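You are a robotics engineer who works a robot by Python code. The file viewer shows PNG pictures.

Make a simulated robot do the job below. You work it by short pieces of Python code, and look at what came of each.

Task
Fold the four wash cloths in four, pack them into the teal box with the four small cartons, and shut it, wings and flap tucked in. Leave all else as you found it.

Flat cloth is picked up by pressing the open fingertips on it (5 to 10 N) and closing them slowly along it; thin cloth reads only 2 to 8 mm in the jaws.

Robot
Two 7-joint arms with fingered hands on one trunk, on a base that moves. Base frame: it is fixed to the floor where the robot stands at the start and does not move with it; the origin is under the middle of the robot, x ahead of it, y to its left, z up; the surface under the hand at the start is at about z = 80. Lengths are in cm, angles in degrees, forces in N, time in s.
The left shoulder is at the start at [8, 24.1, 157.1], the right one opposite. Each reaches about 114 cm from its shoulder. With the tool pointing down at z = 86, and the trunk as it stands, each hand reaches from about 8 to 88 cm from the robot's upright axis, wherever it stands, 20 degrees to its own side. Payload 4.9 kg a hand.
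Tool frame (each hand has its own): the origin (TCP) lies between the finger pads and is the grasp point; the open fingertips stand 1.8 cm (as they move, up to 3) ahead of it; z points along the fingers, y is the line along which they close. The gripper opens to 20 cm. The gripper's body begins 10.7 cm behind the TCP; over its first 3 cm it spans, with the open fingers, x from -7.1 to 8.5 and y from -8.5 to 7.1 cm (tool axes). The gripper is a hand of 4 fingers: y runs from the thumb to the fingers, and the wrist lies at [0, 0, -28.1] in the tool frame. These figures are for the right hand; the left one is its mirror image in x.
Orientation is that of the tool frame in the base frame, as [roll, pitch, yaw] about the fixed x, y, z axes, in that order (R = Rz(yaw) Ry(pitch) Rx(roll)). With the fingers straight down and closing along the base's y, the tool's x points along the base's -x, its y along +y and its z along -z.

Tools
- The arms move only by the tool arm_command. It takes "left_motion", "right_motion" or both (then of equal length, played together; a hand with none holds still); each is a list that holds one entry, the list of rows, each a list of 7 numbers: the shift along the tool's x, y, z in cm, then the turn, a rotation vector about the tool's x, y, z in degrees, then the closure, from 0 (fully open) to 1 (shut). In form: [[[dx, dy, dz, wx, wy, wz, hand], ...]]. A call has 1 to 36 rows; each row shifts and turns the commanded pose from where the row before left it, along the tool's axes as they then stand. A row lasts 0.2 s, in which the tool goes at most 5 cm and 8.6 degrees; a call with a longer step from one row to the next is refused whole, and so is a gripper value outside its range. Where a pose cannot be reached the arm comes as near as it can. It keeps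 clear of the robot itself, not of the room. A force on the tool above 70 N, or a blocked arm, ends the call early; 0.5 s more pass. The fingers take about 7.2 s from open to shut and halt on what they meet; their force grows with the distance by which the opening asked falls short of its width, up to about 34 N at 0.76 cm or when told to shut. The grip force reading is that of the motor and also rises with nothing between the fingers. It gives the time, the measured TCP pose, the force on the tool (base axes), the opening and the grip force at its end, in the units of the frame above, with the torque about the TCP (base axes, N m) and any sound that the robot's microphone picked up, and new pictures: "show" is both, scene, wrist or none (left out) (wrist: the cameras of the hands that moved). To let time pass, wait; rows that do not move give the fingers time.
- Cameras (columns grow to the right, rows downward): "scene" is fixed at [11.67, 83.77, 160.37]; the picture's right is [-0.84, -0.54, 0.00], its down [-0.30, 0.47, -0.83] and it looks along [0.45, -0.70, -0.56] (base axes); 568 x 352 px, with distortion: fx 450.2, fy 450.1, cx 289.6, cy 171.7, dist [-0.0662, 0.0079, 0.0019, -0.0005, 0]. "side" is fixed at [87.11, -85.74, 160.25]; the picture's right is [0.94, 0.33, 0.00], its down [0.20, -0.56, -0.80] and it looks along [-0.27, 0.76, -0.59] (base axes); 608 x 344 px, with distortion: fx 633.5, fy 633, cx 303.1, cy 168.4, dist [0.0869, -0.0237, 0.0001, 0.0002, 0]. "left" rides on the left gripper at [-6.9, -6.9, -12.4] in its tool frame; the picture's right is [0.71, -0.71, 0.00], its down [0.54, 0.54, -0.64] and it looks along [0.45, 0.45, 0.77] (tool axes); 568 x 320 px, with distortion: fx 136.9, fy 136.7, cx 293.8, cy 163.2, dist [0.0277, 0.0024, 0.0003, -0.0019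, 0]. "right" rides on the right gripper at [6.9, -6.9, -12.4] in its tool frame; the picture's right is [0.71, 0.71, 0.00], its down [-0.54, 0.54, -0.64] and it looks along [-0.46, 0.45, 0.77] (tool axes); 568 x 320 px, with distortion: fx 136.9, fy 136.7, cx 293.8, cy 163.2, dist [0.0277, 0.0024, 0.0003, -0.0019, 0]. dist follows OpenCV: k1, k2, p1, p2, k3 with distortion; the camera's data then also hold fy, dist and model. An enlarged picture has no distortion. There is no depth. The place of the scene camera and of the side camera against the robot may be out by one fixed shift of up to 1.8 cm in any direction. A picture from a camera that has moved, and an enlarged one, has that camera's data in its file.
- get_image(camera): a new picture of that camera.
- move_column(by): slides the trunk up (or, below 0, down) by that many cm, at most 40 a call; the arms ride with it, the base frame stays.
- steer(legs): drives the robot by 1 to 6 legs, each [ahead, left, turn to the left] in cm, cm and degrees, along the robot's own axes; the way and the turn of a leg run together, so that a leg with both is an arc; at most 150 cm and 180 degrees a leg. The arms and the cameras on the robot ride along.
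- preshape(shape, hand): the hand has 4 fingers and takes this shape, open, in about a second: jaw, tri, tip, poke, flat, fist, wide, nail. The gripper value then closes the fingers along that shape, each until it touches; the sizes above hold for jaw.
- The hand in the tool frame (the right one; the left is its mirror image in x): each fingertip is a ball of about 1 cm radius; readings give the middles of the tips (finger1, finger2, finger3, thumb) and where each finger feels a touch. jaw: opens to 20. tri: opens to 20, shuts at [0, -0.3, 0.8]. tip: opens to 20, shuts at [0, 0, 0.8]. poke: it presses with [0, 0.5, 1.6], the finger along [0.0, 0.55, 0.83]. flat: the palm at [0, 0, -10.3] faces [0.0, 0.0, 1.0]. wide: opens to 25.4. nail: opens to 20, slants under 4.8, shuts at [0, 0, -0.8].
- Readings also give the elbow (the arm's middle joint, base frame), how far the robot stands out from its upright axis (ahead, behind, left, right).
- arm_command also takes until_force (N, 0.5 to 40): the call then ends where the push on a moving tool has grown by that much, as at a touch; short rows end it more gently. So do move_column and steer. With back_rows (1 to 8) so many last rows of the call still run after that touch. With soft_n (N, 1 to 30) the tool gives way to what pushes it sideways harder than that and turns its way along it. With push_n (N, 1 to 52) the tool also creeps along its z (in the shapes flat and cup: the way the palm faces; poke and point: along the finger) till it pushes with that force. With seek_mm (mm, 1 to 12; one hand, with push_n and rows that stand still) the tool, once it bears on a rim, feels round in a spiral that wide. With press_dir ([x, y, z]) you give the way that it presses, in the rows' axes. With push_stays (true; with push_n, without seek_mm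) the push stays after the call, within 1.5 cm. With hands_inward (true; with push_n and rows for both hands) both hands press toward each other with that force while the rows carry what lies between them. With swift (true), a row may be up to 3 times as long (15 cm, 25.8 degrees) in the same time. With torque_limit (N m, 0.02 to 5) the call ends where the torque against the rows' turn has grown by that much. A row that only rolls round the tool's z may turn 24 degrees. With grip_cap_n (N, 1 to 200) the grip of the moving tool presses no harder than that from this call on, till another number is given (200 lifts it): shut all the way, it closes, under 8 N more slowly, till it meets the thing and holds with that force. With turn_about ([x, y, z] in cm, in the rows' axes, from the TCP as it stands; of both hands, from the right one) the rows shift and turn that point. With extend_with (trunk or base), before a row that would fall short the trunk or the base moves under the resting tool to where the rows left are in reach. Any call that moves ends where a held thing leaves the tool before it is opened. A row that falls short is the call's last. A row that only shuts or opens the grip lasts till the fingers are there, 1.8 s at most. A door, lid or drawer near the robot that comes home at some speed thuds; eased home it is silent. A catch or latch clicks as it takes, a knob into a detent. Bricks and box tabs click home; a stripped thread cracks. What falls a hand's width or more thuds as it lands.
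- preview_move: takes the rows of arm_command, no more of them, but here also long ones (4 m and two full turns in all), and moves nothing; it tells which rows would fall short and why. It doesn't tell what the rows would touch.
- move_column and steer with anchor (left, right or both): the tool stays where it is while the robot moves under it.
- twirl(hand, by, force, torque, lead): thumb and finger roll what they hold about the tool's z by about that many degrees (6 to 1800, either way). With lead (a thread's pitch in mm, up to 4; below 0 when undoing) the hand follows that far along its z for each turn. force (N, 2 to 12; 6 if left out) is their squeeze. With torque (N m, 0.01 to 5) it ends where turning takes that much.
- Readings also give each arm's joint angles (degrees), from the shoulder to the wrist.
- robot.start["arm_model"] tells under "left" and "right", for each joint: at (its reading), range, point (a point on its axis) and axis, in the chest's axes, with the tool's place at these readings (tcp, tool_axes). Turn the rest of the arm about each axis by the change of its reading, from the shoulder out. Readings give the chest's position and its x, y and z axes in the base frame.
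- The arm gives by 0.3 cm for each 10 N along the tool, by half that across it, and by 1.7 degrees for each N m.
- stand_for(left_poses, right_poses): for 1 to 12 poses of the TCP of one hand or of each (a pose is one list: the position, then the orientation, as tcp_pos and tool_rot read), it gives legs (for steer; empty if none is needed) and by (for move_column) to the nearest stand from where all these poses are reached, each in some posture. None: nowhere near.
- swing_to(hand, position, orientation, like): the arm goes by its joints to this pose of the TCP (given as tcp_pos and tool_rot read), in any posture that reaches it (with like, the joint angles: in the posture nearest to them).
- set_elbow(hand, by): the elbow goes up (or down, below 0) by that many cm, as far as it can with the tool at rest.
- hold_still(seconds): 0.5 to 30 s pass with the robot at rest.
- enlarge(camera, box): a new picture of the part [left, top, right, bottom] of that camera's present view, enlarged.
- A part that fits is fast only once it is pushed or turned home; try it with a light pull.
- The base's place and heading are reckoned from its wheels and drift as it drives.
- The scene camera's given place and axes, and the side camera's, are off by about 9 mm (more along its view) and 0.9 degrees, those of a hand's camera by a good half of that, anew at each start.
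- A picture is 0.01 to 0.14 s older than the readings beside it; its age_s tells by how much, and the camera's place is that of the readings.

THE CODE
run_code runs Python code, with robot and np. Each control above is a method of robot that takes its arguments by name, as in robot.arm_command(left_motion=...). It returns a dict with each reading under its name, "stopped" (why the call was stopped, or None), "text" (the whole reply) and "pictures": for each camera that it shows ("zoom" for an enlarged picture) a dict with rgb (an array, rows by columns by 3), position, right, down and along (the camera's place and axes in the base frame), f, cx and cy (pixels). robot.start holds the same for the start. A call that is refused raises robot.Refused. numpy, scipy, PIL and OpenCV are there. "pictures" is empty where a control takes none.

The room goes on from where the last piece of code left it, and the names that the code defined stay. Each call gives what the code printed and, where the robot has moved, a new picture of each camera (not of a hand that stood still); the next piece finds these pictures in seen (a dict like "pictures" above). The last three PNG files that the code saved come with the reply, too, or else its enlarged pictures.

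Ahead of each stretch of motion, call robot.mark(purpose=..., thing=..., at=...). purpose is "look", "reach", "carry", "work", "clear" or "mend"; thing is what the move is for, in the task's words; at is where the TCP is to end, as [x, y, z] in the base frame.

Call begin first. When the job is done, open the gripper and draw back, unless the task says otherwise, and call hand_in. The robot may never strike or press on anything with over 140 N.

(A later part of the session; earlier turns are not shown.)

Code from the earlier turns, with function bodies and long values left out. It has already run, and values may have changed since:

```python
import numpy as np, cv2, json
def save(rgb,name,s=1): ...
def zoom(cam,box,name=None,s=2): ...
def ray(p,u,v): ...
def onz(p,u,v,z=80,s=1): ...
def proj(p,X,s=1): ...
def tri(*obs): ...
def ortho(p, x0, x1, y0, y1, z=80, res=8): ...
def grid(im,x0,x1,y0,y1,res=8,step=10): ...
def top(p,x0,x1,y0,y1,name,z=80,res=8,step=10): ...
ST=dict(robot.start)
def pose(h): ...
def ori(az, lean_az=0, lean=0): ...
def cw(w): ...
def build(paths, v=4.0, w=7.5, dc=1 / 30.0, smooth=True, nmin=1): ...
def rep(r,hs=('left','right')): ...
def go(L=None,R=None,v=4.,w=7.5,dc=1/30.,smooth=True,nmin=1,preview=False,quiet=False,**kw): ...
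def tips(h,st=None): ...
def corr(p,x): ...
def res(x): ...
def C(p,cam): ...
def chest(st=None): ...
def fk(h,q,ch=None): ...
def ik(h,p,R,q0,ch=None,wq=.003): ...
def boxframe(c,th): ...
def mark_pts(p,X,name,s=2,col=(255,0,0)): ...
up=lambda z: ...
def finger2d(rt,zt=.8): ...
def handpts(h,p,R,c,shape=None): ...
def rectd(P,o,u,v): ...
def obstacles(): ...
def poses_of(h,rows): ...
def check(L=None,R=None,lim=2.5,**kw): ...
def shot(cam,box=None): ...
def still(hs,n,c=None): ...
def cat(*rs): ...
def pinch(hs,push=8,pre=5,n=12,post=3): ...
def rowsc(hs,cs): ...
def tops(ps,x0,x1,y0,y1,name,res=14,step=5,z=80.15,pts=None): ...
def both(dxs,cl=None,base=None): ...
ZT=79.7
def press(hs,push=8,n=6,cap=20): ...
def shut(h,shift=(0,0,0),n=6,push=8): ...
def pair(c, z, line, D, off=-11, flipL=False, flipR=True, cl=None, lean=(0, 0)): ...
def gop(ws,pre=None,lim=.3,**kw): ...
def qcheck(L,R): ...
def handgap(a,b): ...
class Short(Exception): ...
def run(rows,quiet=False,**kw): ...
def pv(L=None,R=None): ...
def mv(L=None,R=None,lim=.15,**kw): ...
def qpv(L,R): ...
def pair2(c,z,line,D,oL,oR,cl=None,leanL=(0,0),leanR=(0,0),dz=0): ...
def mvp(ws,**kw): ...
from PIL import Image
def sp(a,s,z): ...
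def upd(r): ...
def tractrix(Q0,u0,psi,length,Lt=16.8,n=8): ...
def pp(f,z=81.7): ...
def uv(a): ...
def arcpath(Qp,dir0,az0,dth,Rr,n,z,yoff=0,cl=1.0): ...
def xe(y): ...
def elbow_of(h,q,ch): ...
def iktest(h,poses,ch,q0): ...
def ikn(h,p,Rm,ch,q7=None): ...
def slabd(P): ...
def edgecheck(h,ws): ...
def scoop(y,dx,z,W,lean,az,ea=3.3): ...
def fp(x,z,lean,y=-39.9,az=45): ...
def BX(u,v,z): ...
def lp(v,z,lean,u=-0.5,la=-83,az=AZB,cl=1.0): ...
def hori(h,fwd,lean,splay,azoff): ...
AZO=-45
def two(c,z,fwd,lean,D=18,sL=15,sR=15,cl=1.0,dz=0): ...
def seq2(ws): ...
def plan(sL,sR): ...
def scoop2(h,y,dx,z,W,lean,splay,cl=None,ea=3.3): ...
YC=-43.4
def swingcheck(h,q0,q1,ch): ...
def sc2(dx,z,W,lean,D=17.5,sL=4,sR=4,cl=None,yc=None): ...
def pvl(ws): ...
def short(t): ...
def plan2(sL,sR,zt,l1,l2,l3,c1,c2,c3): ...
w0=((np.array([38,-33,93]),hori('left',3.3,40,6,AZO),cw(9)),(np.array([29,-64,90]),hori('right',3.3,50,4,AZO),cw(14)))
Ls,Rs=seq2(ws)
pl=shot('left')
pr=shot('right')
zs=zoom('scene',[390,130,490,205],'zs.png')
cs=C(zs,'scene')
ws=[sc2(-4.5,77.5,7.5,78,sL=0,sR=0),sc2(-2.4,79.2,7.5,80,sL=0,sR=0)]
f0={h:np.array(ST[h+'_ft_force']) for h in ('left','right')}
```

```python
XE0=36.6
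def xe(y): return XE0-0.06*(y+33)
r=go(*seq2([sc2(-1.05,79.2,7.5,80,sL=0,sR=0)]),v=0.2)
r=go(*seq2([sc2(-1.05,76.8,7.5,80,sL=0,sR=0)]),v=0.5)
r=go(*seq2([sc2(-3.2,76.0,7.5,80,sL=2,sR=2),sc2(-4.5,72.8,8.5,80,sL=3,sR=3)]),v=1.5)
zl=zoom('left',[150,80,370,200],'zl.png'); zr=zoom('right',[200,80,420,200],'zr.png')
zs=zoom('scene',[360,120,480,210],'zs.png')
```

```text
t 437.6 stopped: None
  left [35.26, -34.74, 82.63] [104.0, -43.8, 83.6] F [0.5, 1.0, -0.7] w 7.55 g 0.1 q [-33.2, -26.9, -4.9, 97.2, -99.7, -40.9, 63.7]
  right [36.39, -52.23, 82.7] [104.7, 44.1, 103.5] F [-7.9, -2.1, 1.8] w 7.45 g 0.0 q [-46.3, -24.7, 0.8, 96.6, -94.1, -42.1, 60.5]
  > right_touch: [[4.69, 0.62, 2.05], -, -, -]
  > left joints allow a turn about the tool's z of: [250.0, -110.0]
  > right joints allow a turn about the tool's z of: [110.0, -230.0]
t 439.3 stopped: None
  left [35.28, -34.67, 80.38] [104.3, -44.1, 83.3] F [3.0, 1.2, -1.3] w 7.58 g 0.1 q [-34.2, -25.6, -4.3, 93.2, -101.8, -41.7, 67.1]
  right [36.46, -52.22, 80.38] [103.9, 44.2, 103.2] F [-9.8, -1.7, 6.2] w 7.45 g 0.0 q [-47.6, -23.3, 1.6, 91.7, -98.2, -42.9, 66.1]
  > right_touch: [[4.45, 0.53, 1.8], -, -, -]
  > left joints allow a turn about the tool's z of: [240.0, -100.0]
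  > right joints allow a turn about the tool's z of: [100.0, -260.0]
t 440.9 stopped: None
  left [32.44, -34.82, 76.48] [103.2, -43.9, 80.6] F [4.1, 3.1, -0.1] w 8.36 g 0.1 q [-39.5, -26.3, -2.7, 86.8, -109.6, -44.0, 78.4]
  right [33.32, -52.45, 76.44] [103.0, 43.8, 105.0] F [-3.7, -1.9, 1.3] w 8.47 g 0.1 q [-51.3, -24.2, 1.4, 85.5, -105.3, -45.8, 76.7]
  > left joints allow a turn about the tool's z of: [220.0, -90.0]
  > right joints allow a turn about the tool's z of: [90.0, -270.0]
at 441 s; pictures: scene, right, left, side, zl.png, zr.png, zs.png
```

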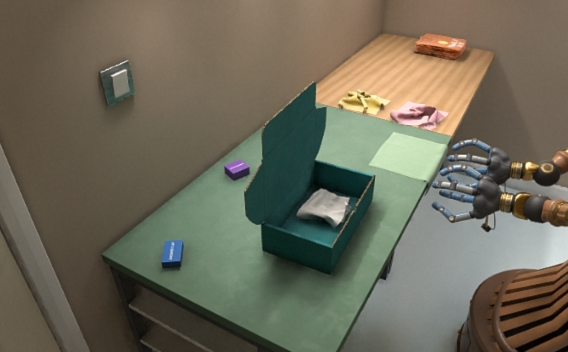

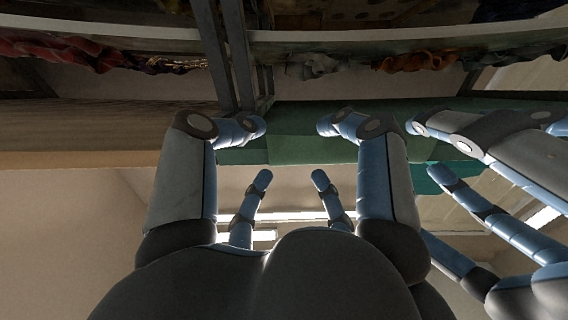

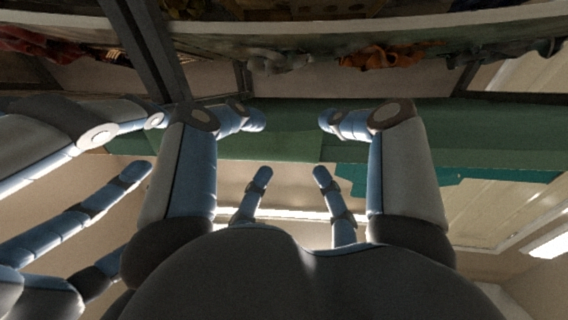

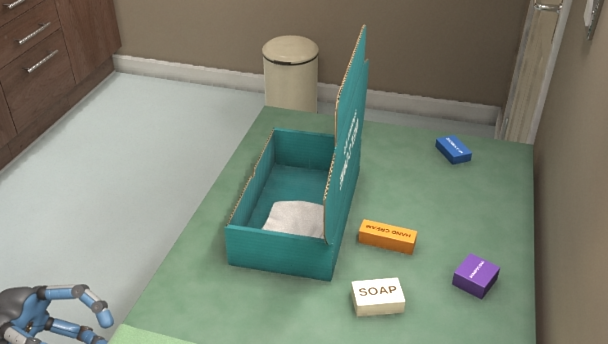

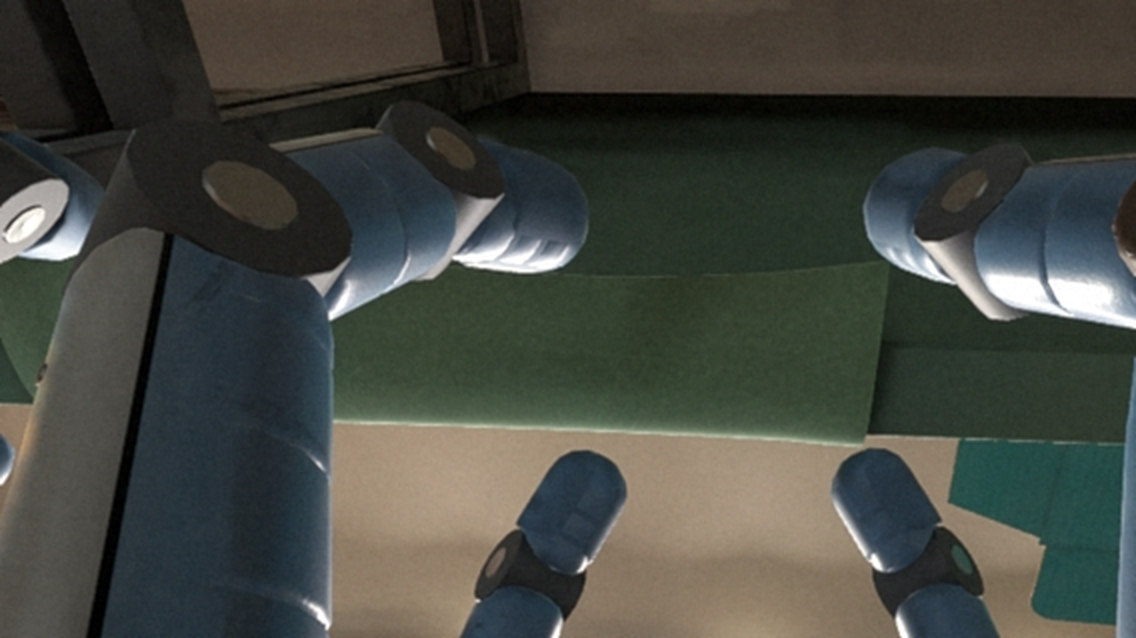

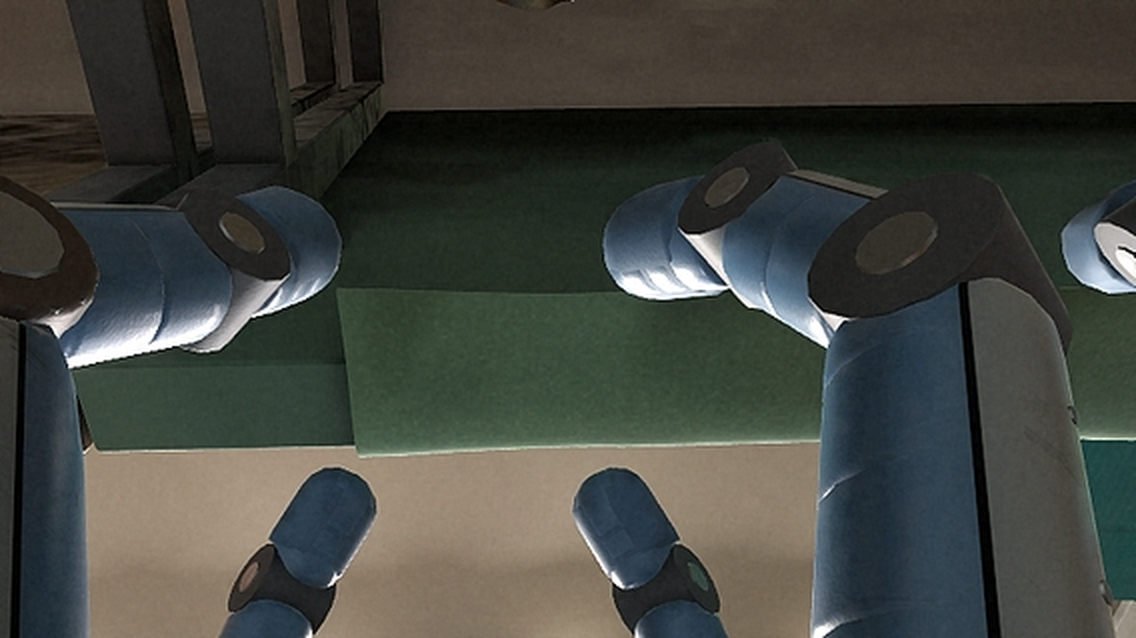

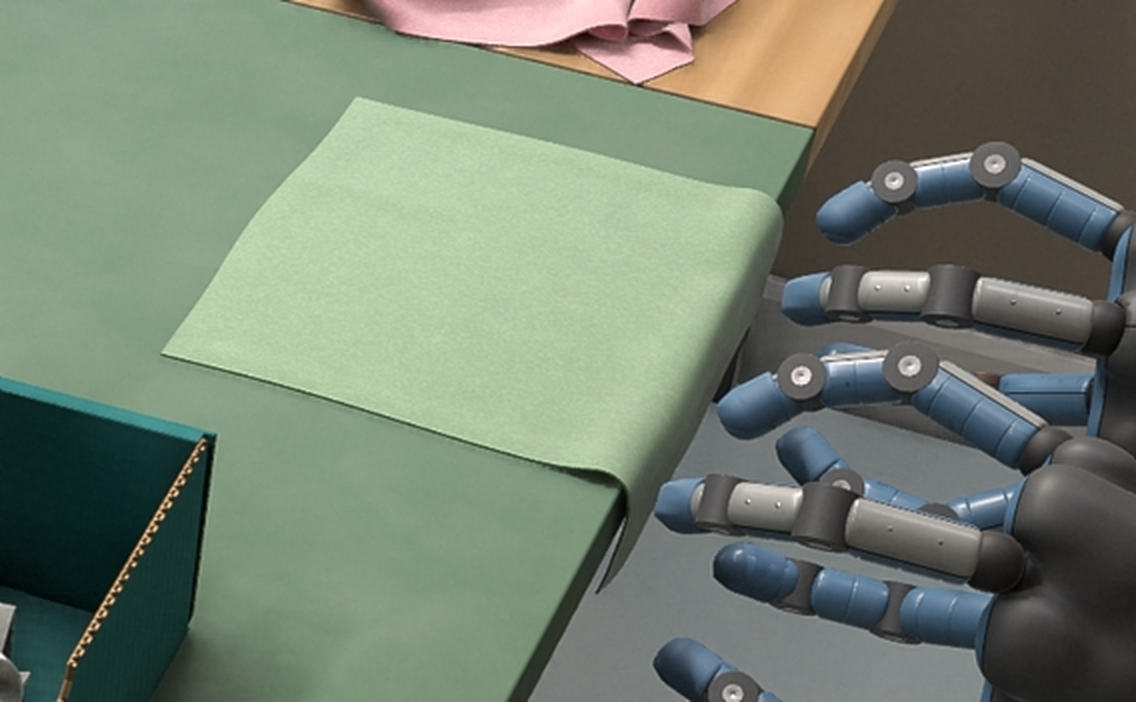

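```python
def onx(p_,u,v,dx,s=2):
    d=ray(p_,u/s,v/s); d=d[-1] if isinstance(d,tuple) else d; o=np.array(p_['position'])
    t=(XE0-0.06*(o[1]+33)+dx-o[0])/(d[0]+0.06*d[1]); return o+t*d
for p_,uvs in ((zl,[(888,263),(650,278)]),(zr,[(337,288),(520,294)])):
    print([np.round(onx(p_,*u,-0.7),1) for u in uvs])
print('under',np.round(onx(zl,1000,348,0),1),np.round(onx(zr,250,364,0),1),'top',np.round(onx(zl,900,434,0),1),np.round(onx(zr,250,448,0),1))
def hook(yc,zend,s1=15):
    z=zend
    return [sc2(-4,z-1.6,11,80,D=15,sL=s1,sR=s1,yc=yc),sc2(1.6,z-1.5,11,80,D=14.6,sL=s1,sR=s1,yc=yc),sc2(1.6,z-0.7,11,80,D=14.6,sL=s1,sR=s1,yc=yc),sc2(-0.3,z+0.1,10.5,80,D=15,sL=s1,sR=s1,yc=yc),
      sc2(-2.3,75.7,9.5,79,D=15.6,sL=s1,sR=s1,yc=yc),sc2(-3.0,77.6,8,77,D=16.6,sL=14,sR=16,yc=yc),sc2(-3.3,80,6,74,D=17.8,sL=12,sR=19,yc=yc),sc2(-3.1,81.5,4,70,D=18.8,sL=10,sR=22,yc=yc)]
H=hook(YC,74.4)
def gap2(w):
    A=np.array(handpts('left',*w[0])); B=np.array(handpts('right',*w[1]))
    return round(float((np.linalg.norm(A[:,None,:3]-B[None,:,:3],axis=2)-A[:,3,None]-B[None,:,3]).min()),1)
print([gap2(w) for w in H]); Ls,Rs=seq2(H); print([e[0] for e in edgecheck('left',Ls)],[e[0] for e in edgecheck('right',Rs)]); print(short(pvl(H)))
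```

```text
[array([ 35.8, -31.1,  74.1]), array([ 36.1, -36.9,  74.6])]
[array([ 37.3, -55.6,  74.8]), array([ 37. , -51.1,  75. ])]
under [ 36.3 -27.8  76.5] [ 38.1 -58.3  77.1] top [ 36.4 -30.1  79.2] [ 38.1 -58.8  79.8]
[2.7, 2.3, 2.3, 2.9, 3.6, 4.7, 6.4, 7.8]
[1.0, 0.7, 1.5, 1.4, 0.8, 1.1, 1.7, 2.0] [1.0, 0.7, 1.5, 1.4, 0.8, 1.0, 1.4, 1.6]
every row is in reach
at 441 s; pictures: scene, side
```

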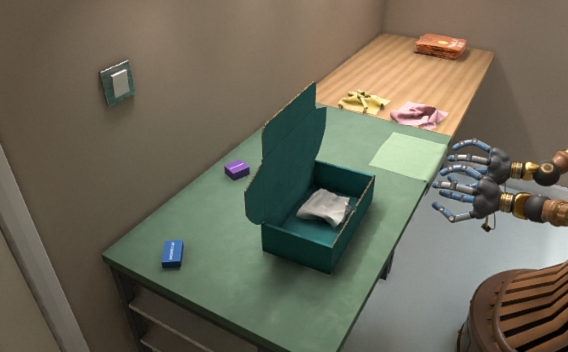

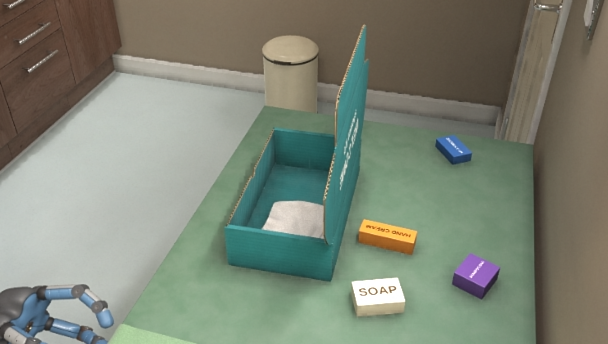

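```python
YC=-43.3
H=hook(YC,74.8)
robot.mark(purpose='reach',thing='green wash cloth',at=list(H[-1][0][0]))
r=go(*seq2(H[:3]),v=1.5,w=5)
r=go(*seq2(H[3:]),v=0.9,w=4)
zl=zoom('left',[170,60,420,210],'zl.png'); zr=zoom('right',[170,60,420,210],'zr.png')
zs=zoom('scene',[380,120,480,200],'zs.png')
```

```text
t 443.5 stopped: None
  left [38.39, -35.69, 78.72] [103.4, -41.6, 69.1] F [4.2, 3.1, -1.8] w 10.88 g 0.2 q [-48.9, -26.0, 11.2, 90.1, -114.2, -27.5, 84.7]
  right [39.27, -50.78, 78.74] [103.6, 41.5, 117.7] F [-3.5, -1.5, 0.5] w 10.91 g 0.1 q [-60.0, -24.4, 16.1, 88.8, -110.8, -27.2, 83.0]
  > left joints allow a turn about the tool's z of: [290.0, -90.0]
  > right joints allow a turn about the tool's z of: [90.0, -290.0]
t 446.9 stopped: None
  left [33.66, -33.99, 83.77] [115.3, -38.4, 66.2] F [4.4, 2.1, 0.8] w 3.91 g 0.0 q [-26.2, -33.9, -1.6, 109.3, -73.5, -19.5, 37.3]
  right [34.79, -53.14, 83.71] [112.5, 35.2, 130.0] F [-3.9, -0.9, 0.3] w 4.22 g 12.2 q [-52.5, -34.6, 14.9, 107.4, -69.2, -11.3, 44.0]
  > left joints allow a turn about the tool's z of: [230.0, -210.0]
  > right joints allow a turn about the tool's z of: [290.0, -240.0]
at 448 s; pictures: scene, right, left, side, zl.png, zr.png, zs.png
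```

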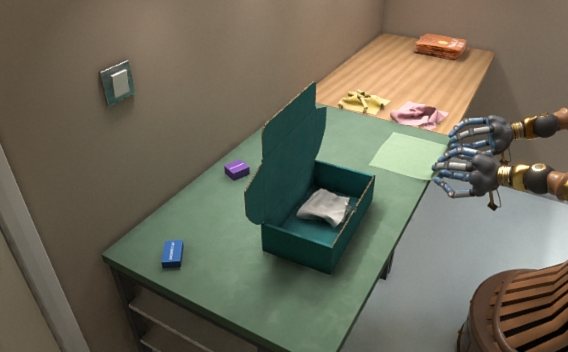

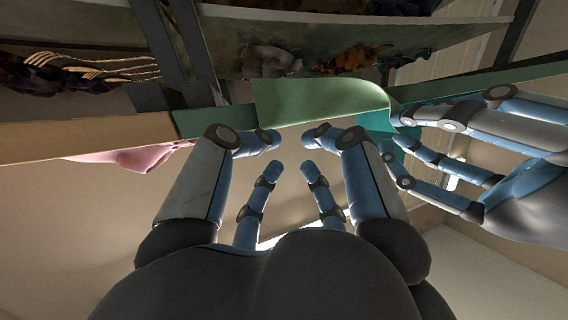

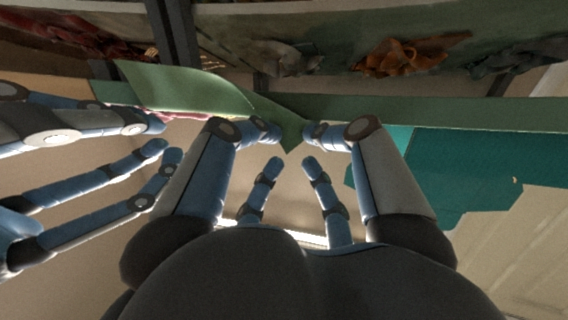

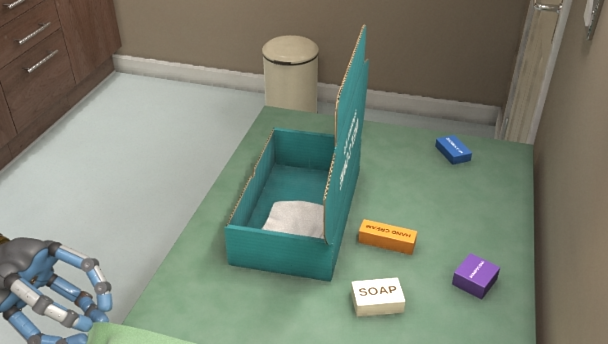

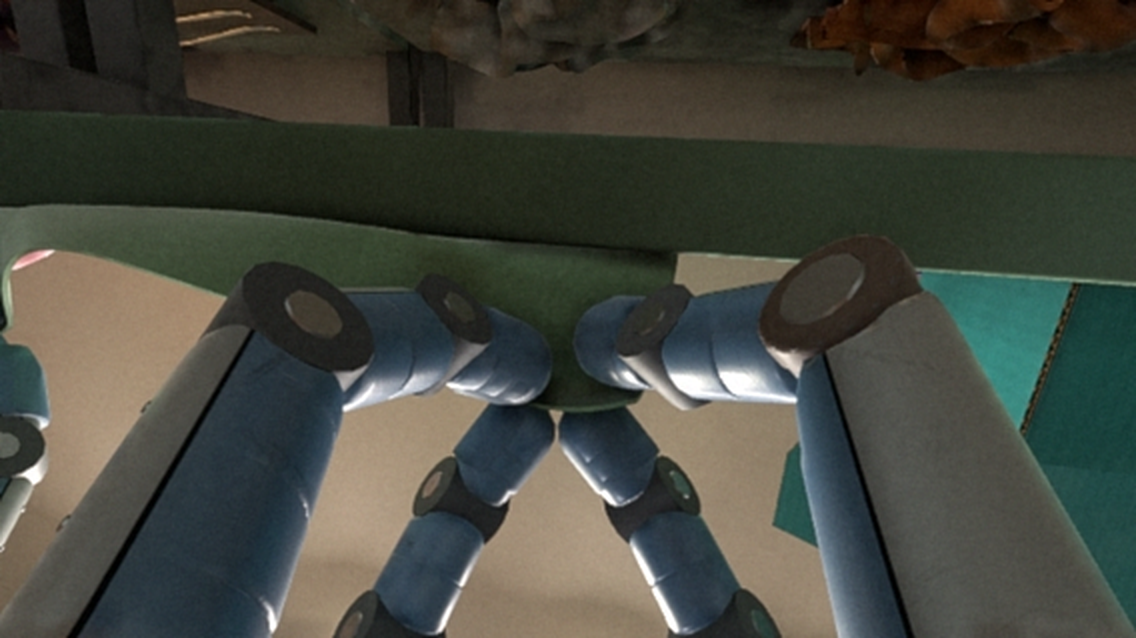

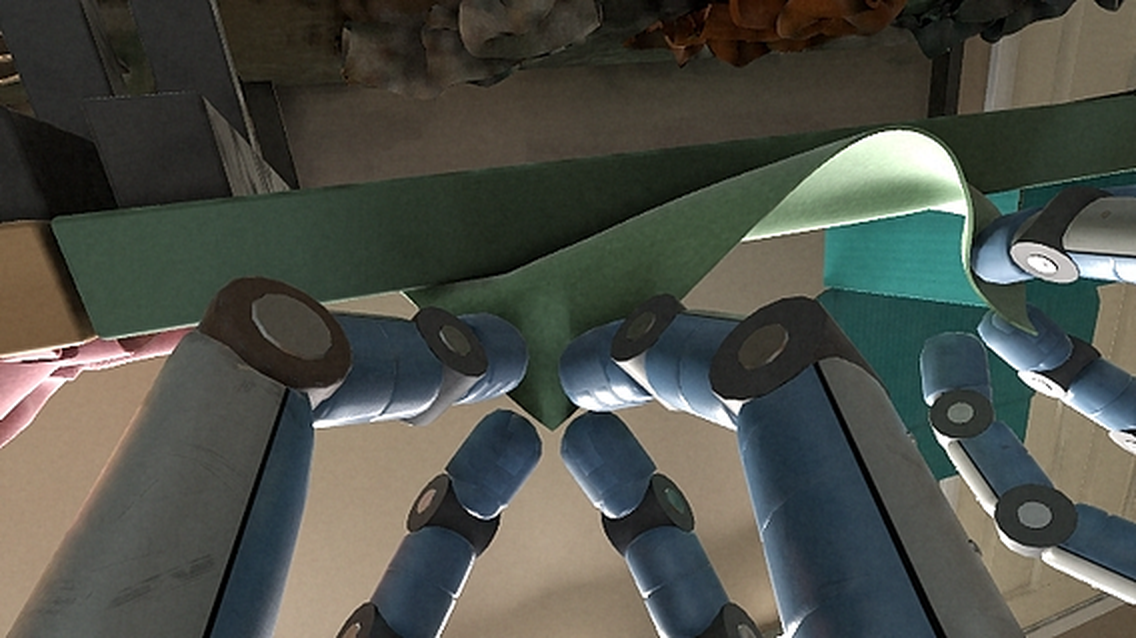

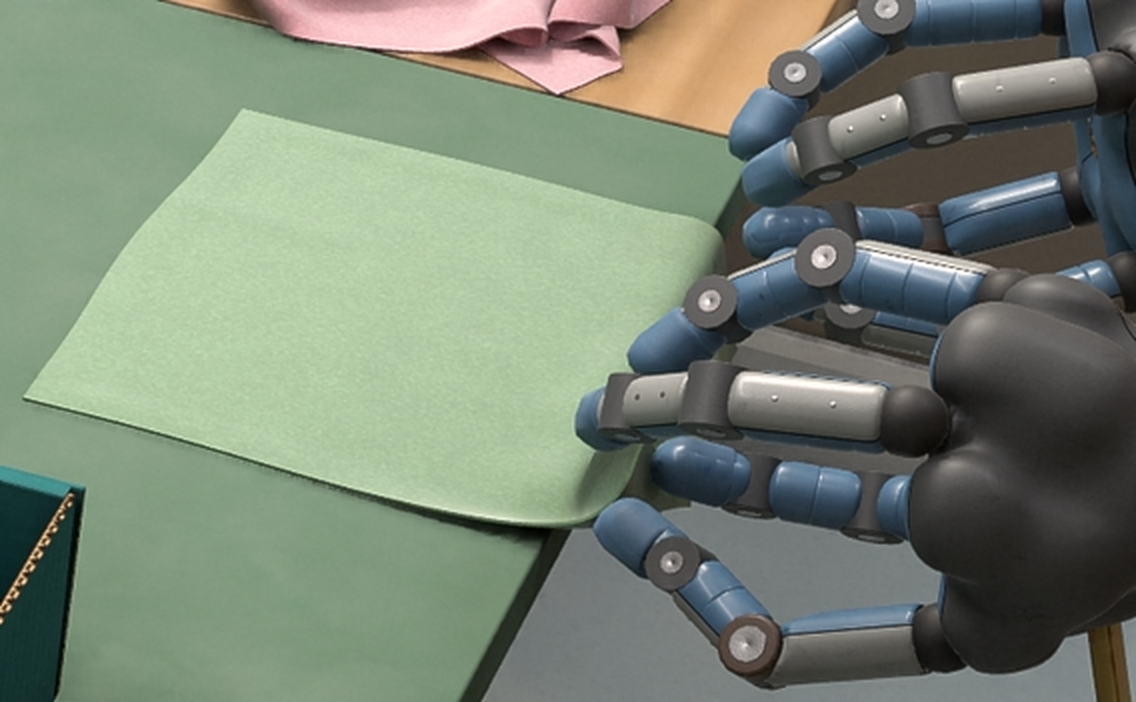

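```python
robot.mark(purpose='mend',thing='green wash cloth',at=[33,-35.7,77])
ws=[sc2(-6,80,7,74,D=18,sL=12,sR=18),sc2(-5.5,76,9.5,78,D=16.5,sL=14,sR=16),sc2(-4,73.2,11,80,D=15,sL=15,sR=15)]
r=go(*seq2(ws),v=2,w=5)
zl=zoom('left',[150,80,370,200],'zl.png'); zr=zoom('right',[200,80,420,200],'zr.png')
zs=zoom('scene',[360,120,480,210],'zs.png')
```

```text
t 451.3 stopped: None
  left [32.81, -35.74, 77.81] [102.6, -41.9, 69.7] F [4.6, 3.8, -0.2] w 10.88 g 0.0 q [-46.5, -29.8, 5.0, 90.6, -118.1, -33.2, 88.1]
  right [33.71, -51.24, 77.87] [103.0, 41.7, 117.2] F [-4.4, -2.1, 0.7] w 10.91 g 0.0 q [-55.5, -28.1, 8.3, 89.9, -114.9, -32.1, 86.2]
  > left joints allow a turn about the tool's z of: [290.0, -90.0]
  > right joints allow a turn about the tool's z of: [90.0, -290.0]
at 451 s; pictures: scene, right, left, side, zl.png, zr.png, zs.png
```

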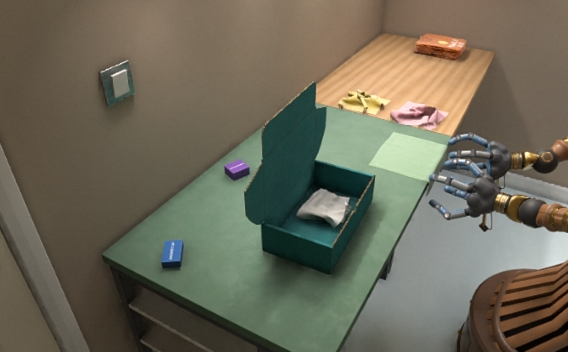

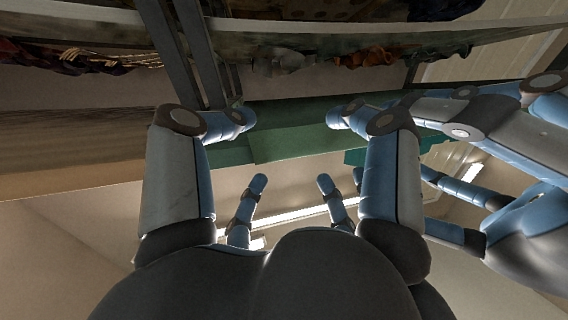

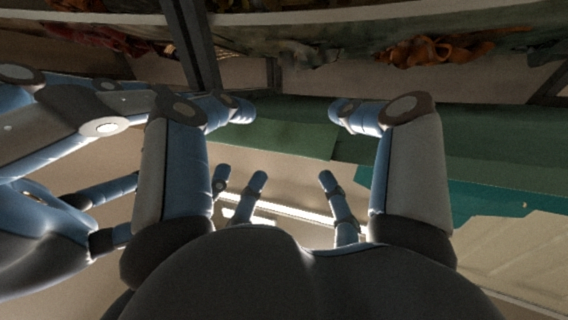

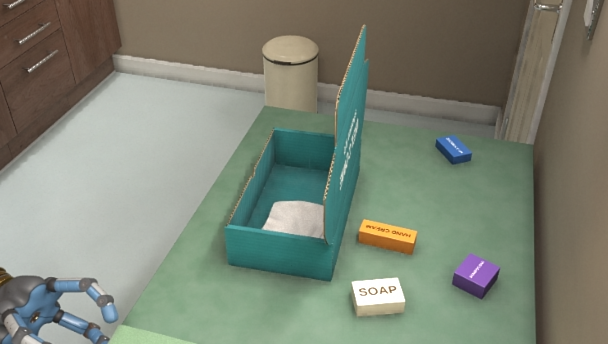

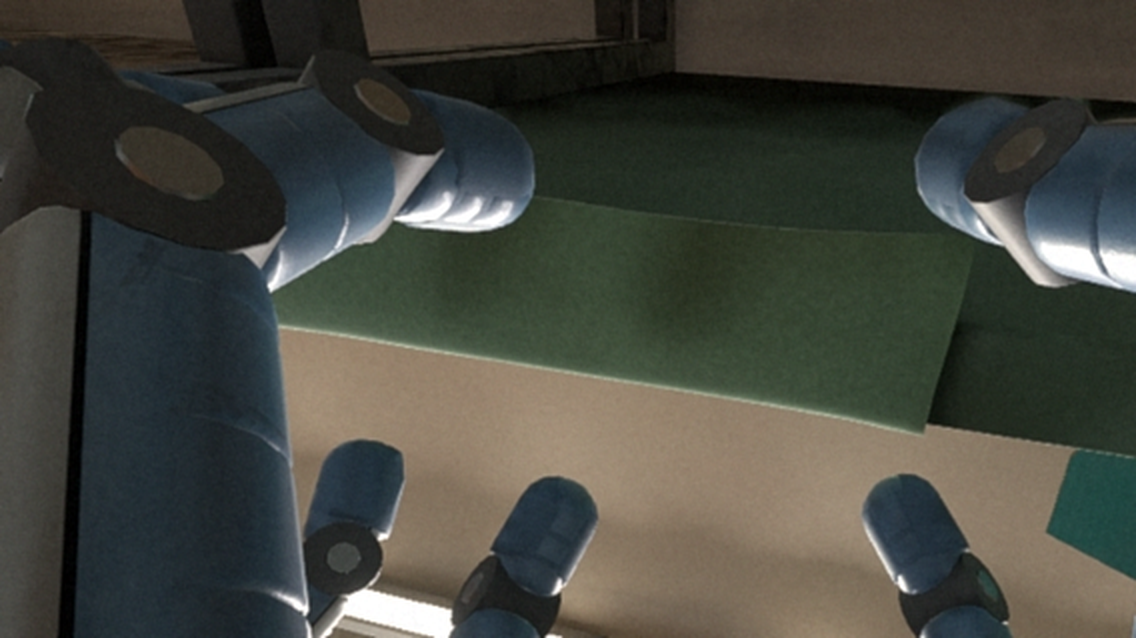

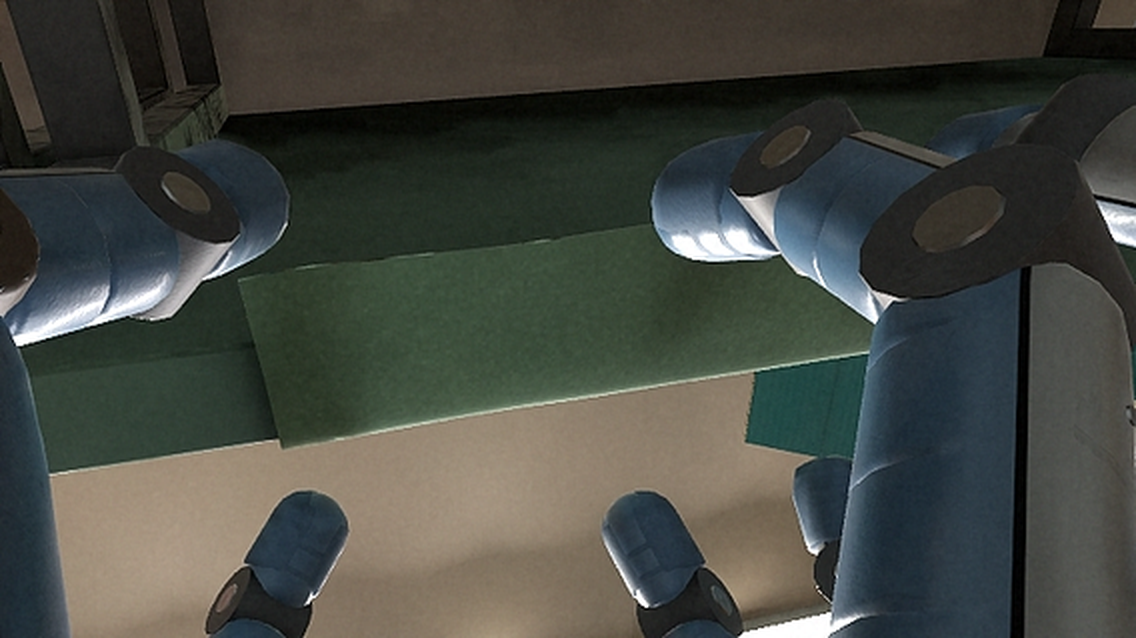

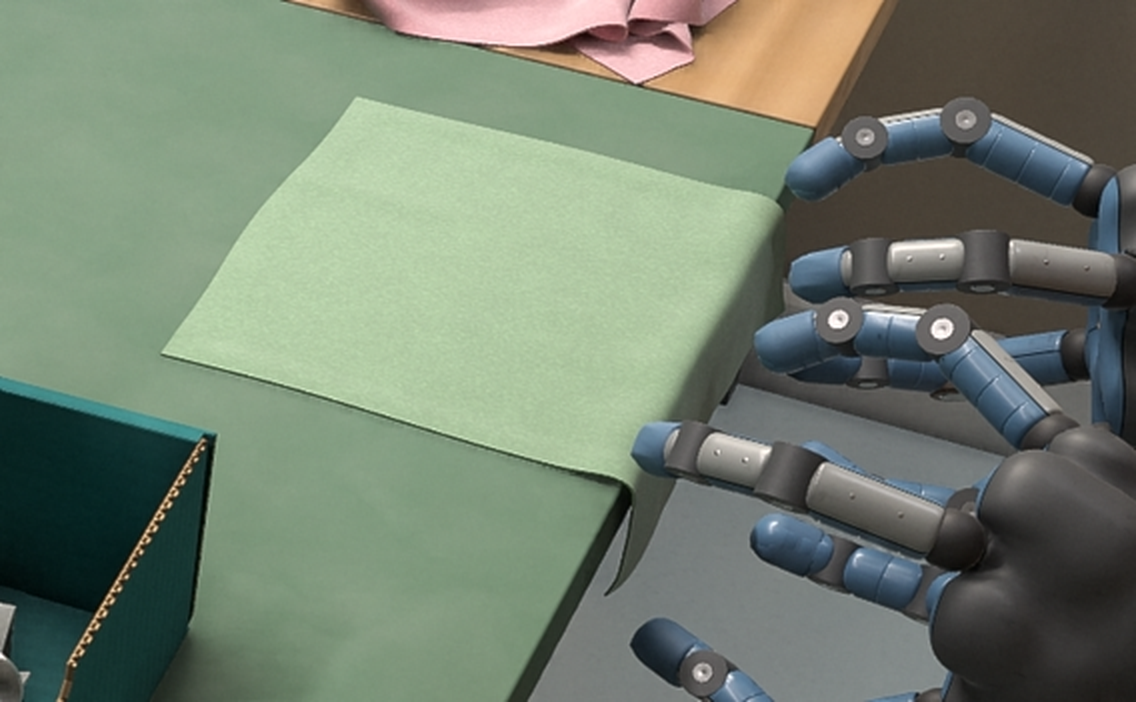

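```python
def hook(yc,z):
    k=dict(yc=yc)
    return [sc2(-3.5,z-1.6,10.3,80,D=15.5,sL=10,sR=10,**k),sc2(2.0,z-1.5,10.3,80,D=15.3,sL=10,sR=10,**k),sc2(2.0,z-0.6,10.0,80,D=15.3,sL=10,sR=10,**k),sc2(0.2,z+0.2,9.3,80,D=15.3,sL=10,sR=10,**k),
      sc2(-1.95,75.9,8.5,80,D=15.4,sL=10,sR=10,**k),sc2(-1.95,77.8,7,78,D=15.8,sL=10,sR=10,**k),sc2(-1.8,79.9,5,76,D=16.6,sL=10,sR=12,**k),sc2(-1.6,81.2,3,72,D=17.4,sL=10,sR=17,**k)]
def rowsof(Ls,Rs,**kw):
    return build(Ls,Rs,**kw)
H=hook(YC,74.8)
print([gap2(w) for w in H]); Ls,Rs=seq2(H); print([e[0] for e in edgecheck('left',Ls)],[e[0] for e in edgecheck('right',Rs)]); print(short(pvl(H)))
robot.mark(purpose='reach',thing='green wash cloth',at=list(H[-1][0][0]))
r=go(*seq2(H[:3]),v=1.5,w=5,quiet=True)
fin=tuple((w[0],w[1],1.0) for w in H[-1])
r=go(*seq2(H[3:]+[fin]),v=0.9,w=4,grip_cap_n=12)
r=run(rowsc(['left','right'],[1.0,1.0,1.0]))
print(ST['left_fingertips'],ST['right_fingertips'])
zl=zoom('left',[170,60,420,210],'zl.png'); zr=zoom('right',[170,60,420,210],'zr.png')
zs=zoom('scene',[380,120,480,200],'zs.png')
```

```text
[2.1, 1.9, 1.9, 2.0, 2.2, 2.8, 4.1, 6.0]
[1.0, 0.7, 1.4, 0.7, 0.6, 0.4, 0.3, 0.7] [1.0, 0.7, 1.4, 0.7, 0.6, 0.4, 0.3, 0.5]
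every row is in reach
t 458.2 stopped: None
  left [34.86, -34.57, 83.16] [112.9, -39.5, 68.2] F [5.1, 1.5, -2.2] w 2.69 g 12.0 q [-22.4, -31.9, -3.7, 106.1, -84.1, -18.0, 45.7]
  right [35.93, -52.39, 83.15] [111.5, 37.4, 124.5] F [-4.5, -1.2, 0.2] w 2.69 g 11.9 q [-40.4, -30.7, 7.4, 104.9, -78.3, -12.0, 46.3]
  > left joints allow a turn about the tool's z of: [220.0, -150.0]
  > right joints allow a turn about the tool's z of: [300.0, -240.0]
t 459.4 stopped: None
  left [34.86, -34.57, 83.16] [112.9, -39.5, 68.2] F [5.1, 1.4, -2.2] w 2.65 g 12.2 q [-22.4, -31.9, -3.7, 106.1, -84.1, -18.0, 45.7]
  right [35.93, -52.39, 83.15] [111.5, 37.4, 124.5] F [-4.8, -1.0, -0.1] w 2.21 g 12.1 q [-40.4, -30.7, 7.4, 104.9, -78.3, -12.0, 46.3]
  > left joints allow a turn about the tool's z of: [220.0, -150.0]
  > right joints allow a turn about the tool's z of: [300.0, -240.0]
[[-1.17, -0.27, 0.25], [0.21, 1.21, 0.33], [1.14, -0.03, 0.22], [-0.02, -1.62, 0.41]] [[1.08, -0.22, 0.35], [-0.23, 1.2, 0.45], [-1.25, 0.05, 0.3], [0.03, -1.5, 0.43]]
at 461 s; pictures: scene, right, left, side, zl.png, zr.png, zs.png
```

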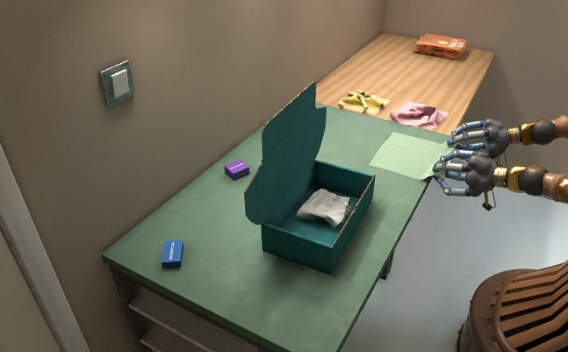

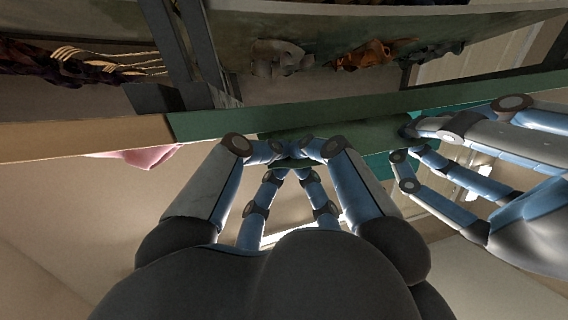

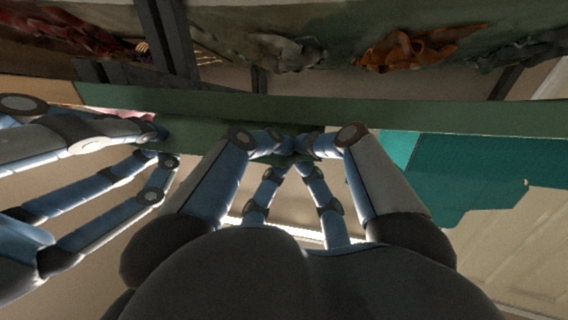

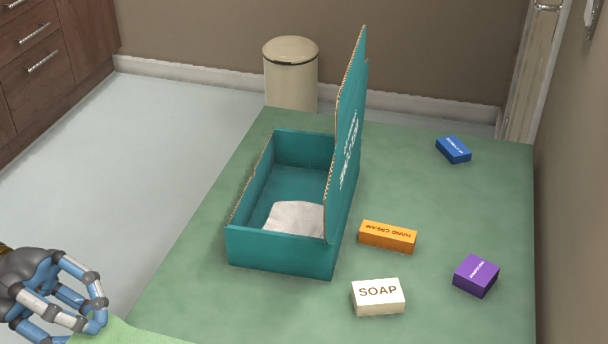

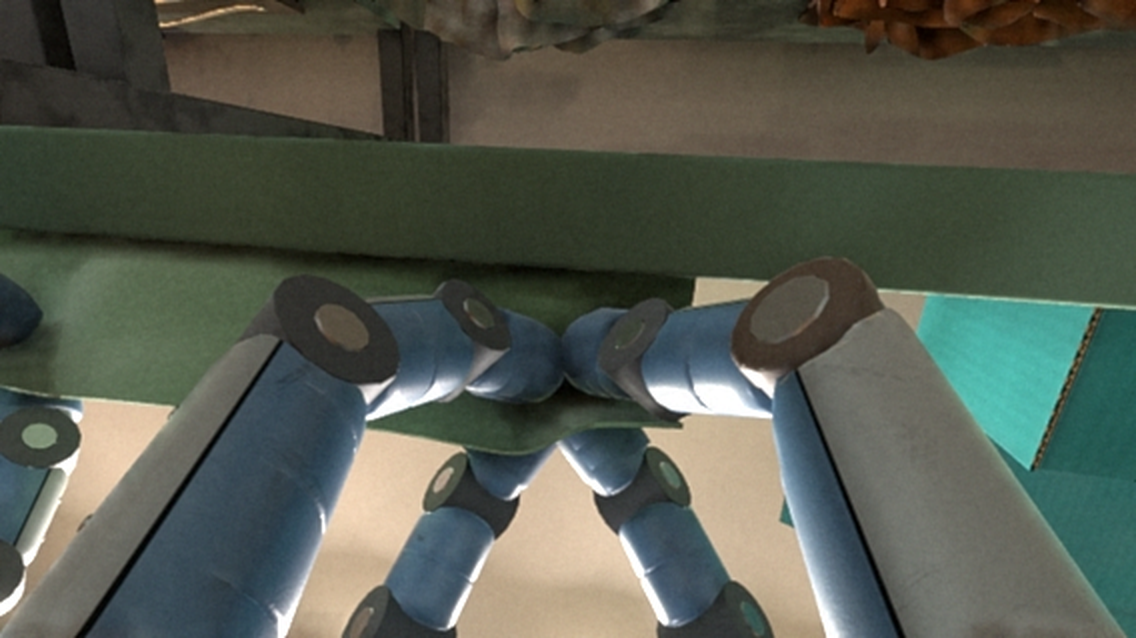

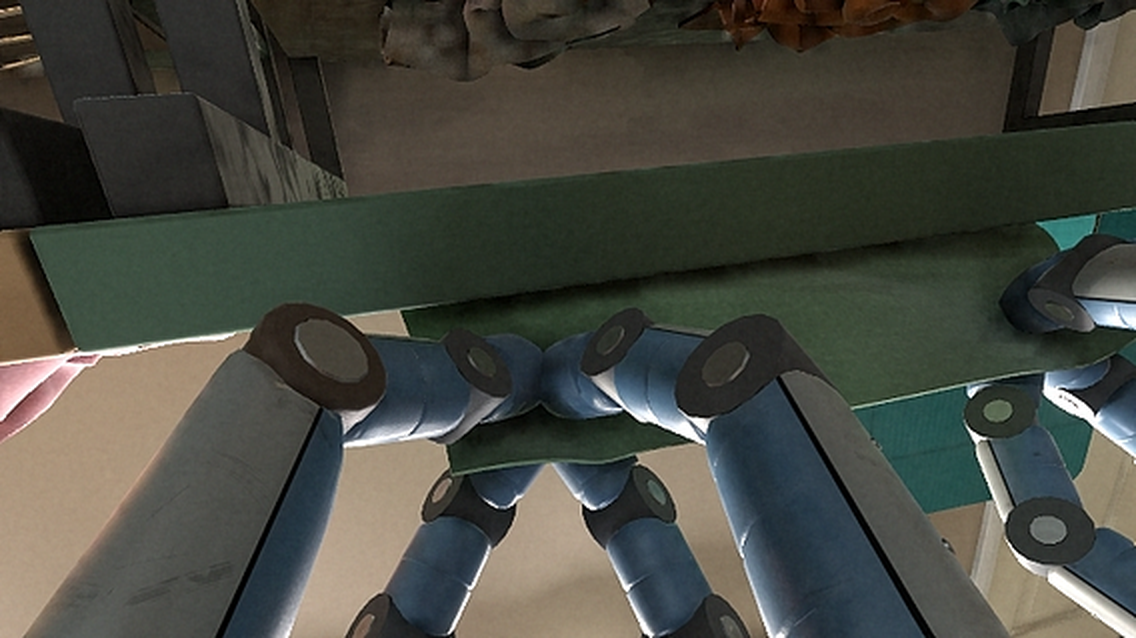

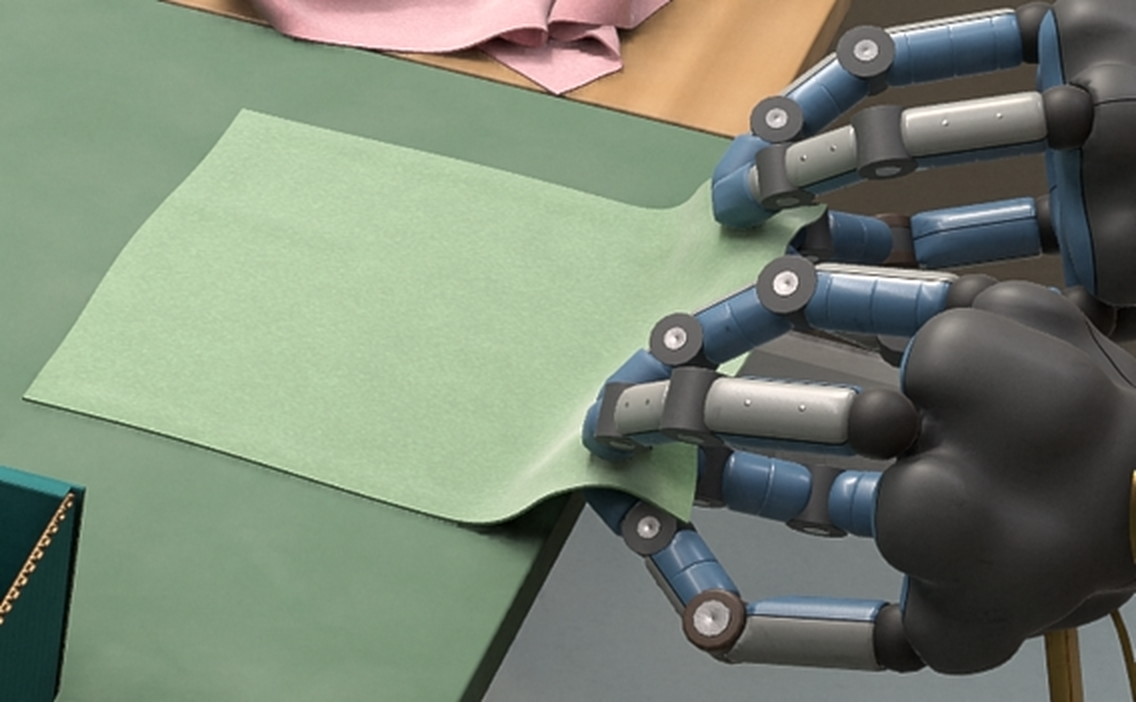

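```python
DD=17.7; FW=-86.7
ws=[two((36.5,-43.4),88,3.3,58,17.8,10,19),two((40,-43.4),96,3,40,DD,9,23),two((43.5,-44),103,-12,35,DD,8,26),two((46,-45),104,-38,33,DD,8,28),two((46,-46.5),104,-63,30,DD,8,28),two((45.3,-48.3),103.5,FW,22,DD,8,28)]
def xc(y): return xe(y)+8.0
lay=[two((xc(-46),-46),101,FW,22,DD,8,28),two((xc(-40),-40),95.5,FW,20,DD,8,28),two((xc(-34),-34),91.8,FW,15,DD,8,28)]
flip=[two((xc(-37),-37),91,FW,3,DD,8,28),two((xc(-41),-41),88.5,FW,-10,DD,8,26),two((xc(-44),-44),84,FW,-25,DD,8,24)]
print(short(pvl(ws+lay+flip)),[gap2(w) for w in ws+lay+flip])
Ls,Rs=seq2(ws); print(check(Ls,Rs)); assert pv(Ls,Rs)
robot.mark(purpose='work',thing='green wash cloth',at=list(flip[-1][0][0]))
r=go(Ls,Rs,v=2.2,w=5)
zs=zoom('scene',[350,60,500,190],'zs.png')
```

```text
every row is in reach [6.9, 7.2, 7.5, 7.8, 7.8, 7.8, 7.8, 7.8, 7.8, 7.8, 7.5, 7.2]
near (of 33 ): {('left', 'table'): (-3.3, 0), ('right', 'table'): (-3.5, 0)}
-3.5
t 470.3 stopped: None
  left [54.16, -47.81, 103.42] [158.4, -9.7, -41.3] F [2.9, 2.6, -1.1] w 2.35 g 11.3 q [-3.8, 35.4, -14.8, 85.1, 36.0, -115.6, -100.6]
  right [36.56, -48.7, 103.49] [145.1, -2.5, 54.8] F [-2.4, -1.1, 1.5] w 1.9 g 11.8 q [-88.7, 7.4, 47.0, 125.7, -42.6, -112.1, 54.7]
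  > left joints allow a turn about the tool's z of: [80.0, -270.0]
  > right joints allow a turn about the tool's z of: [10.0, -230.0]
at 471 s; pictures: scene, right, left, side, zs.png
```

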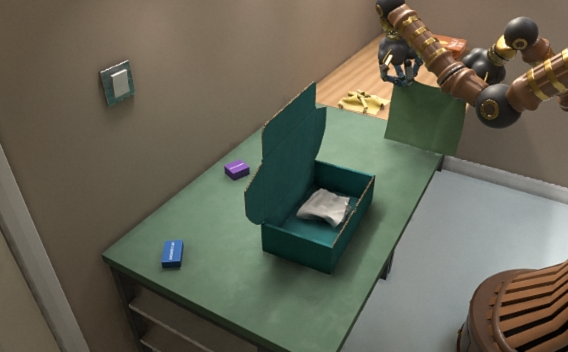

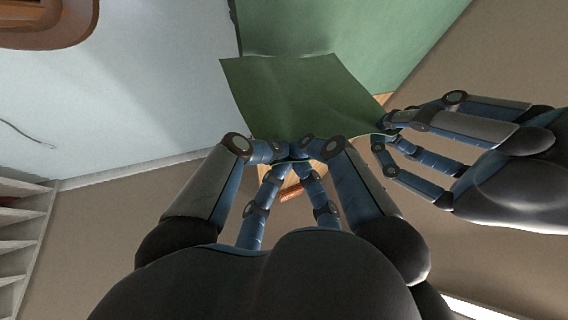

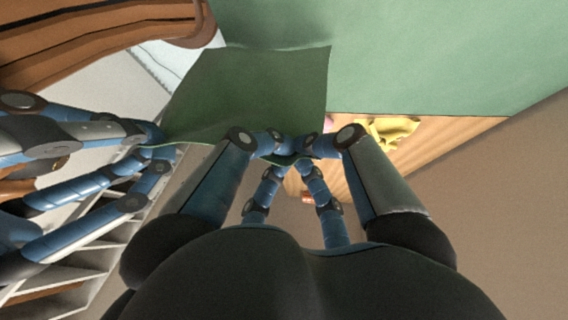

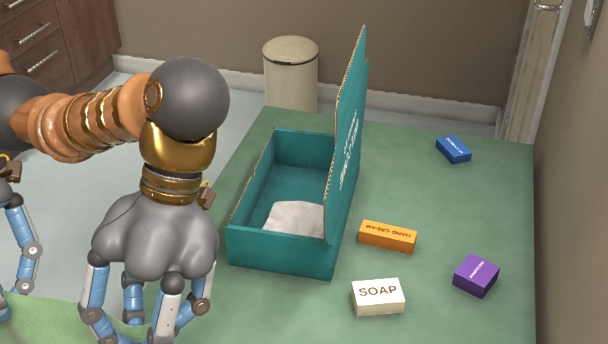

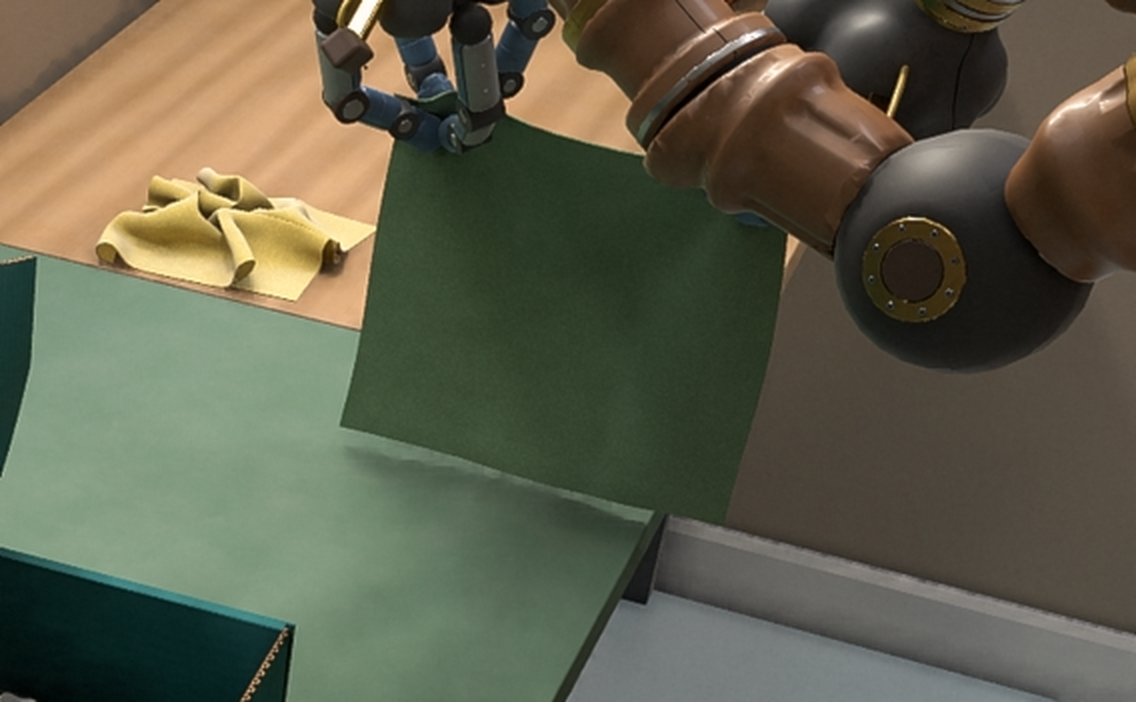

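```python
Ls,Rs=seq2(lay); assert pv(Ls,Rs)
r=go(Ls,Rs,v=1.3,w=4)
pl=shot('left'); pr=shot('right')
tops([pl,pr],28,64,-58,-24,'tops_now.png',16,z=ZT+.15)
zs=zoom('scene',[350,100,490,210],'zs.png')
```

```text
t 478.0 stopped: None
  left [53.62, -33.43, 91.75] [164.1, -5.4, -42.2] F [1.2, 1.1, 1.5] w 2.35 g 12.2 q [8.2, 28.1, -18.3, 82.3, 26.6, -111.9, -116.3]
  right [35.8, -34.57, 91.74] [149.4, -7.5, 54.3] F [-2.6, -1.5, 0.9] w 1.9 g 12.0 q [-91.0, 11.4, 42.2, 104.4, -38.1, -99.3, 75.9]
  > left joints allow a turn about the tool's z of: [60.0, -10.0]
  > right joints allow a turn about the tool's z of: [20.0, -250.0]
at 479 s; pictures: scene, right, left, side, tops_now.png, zs.png
```

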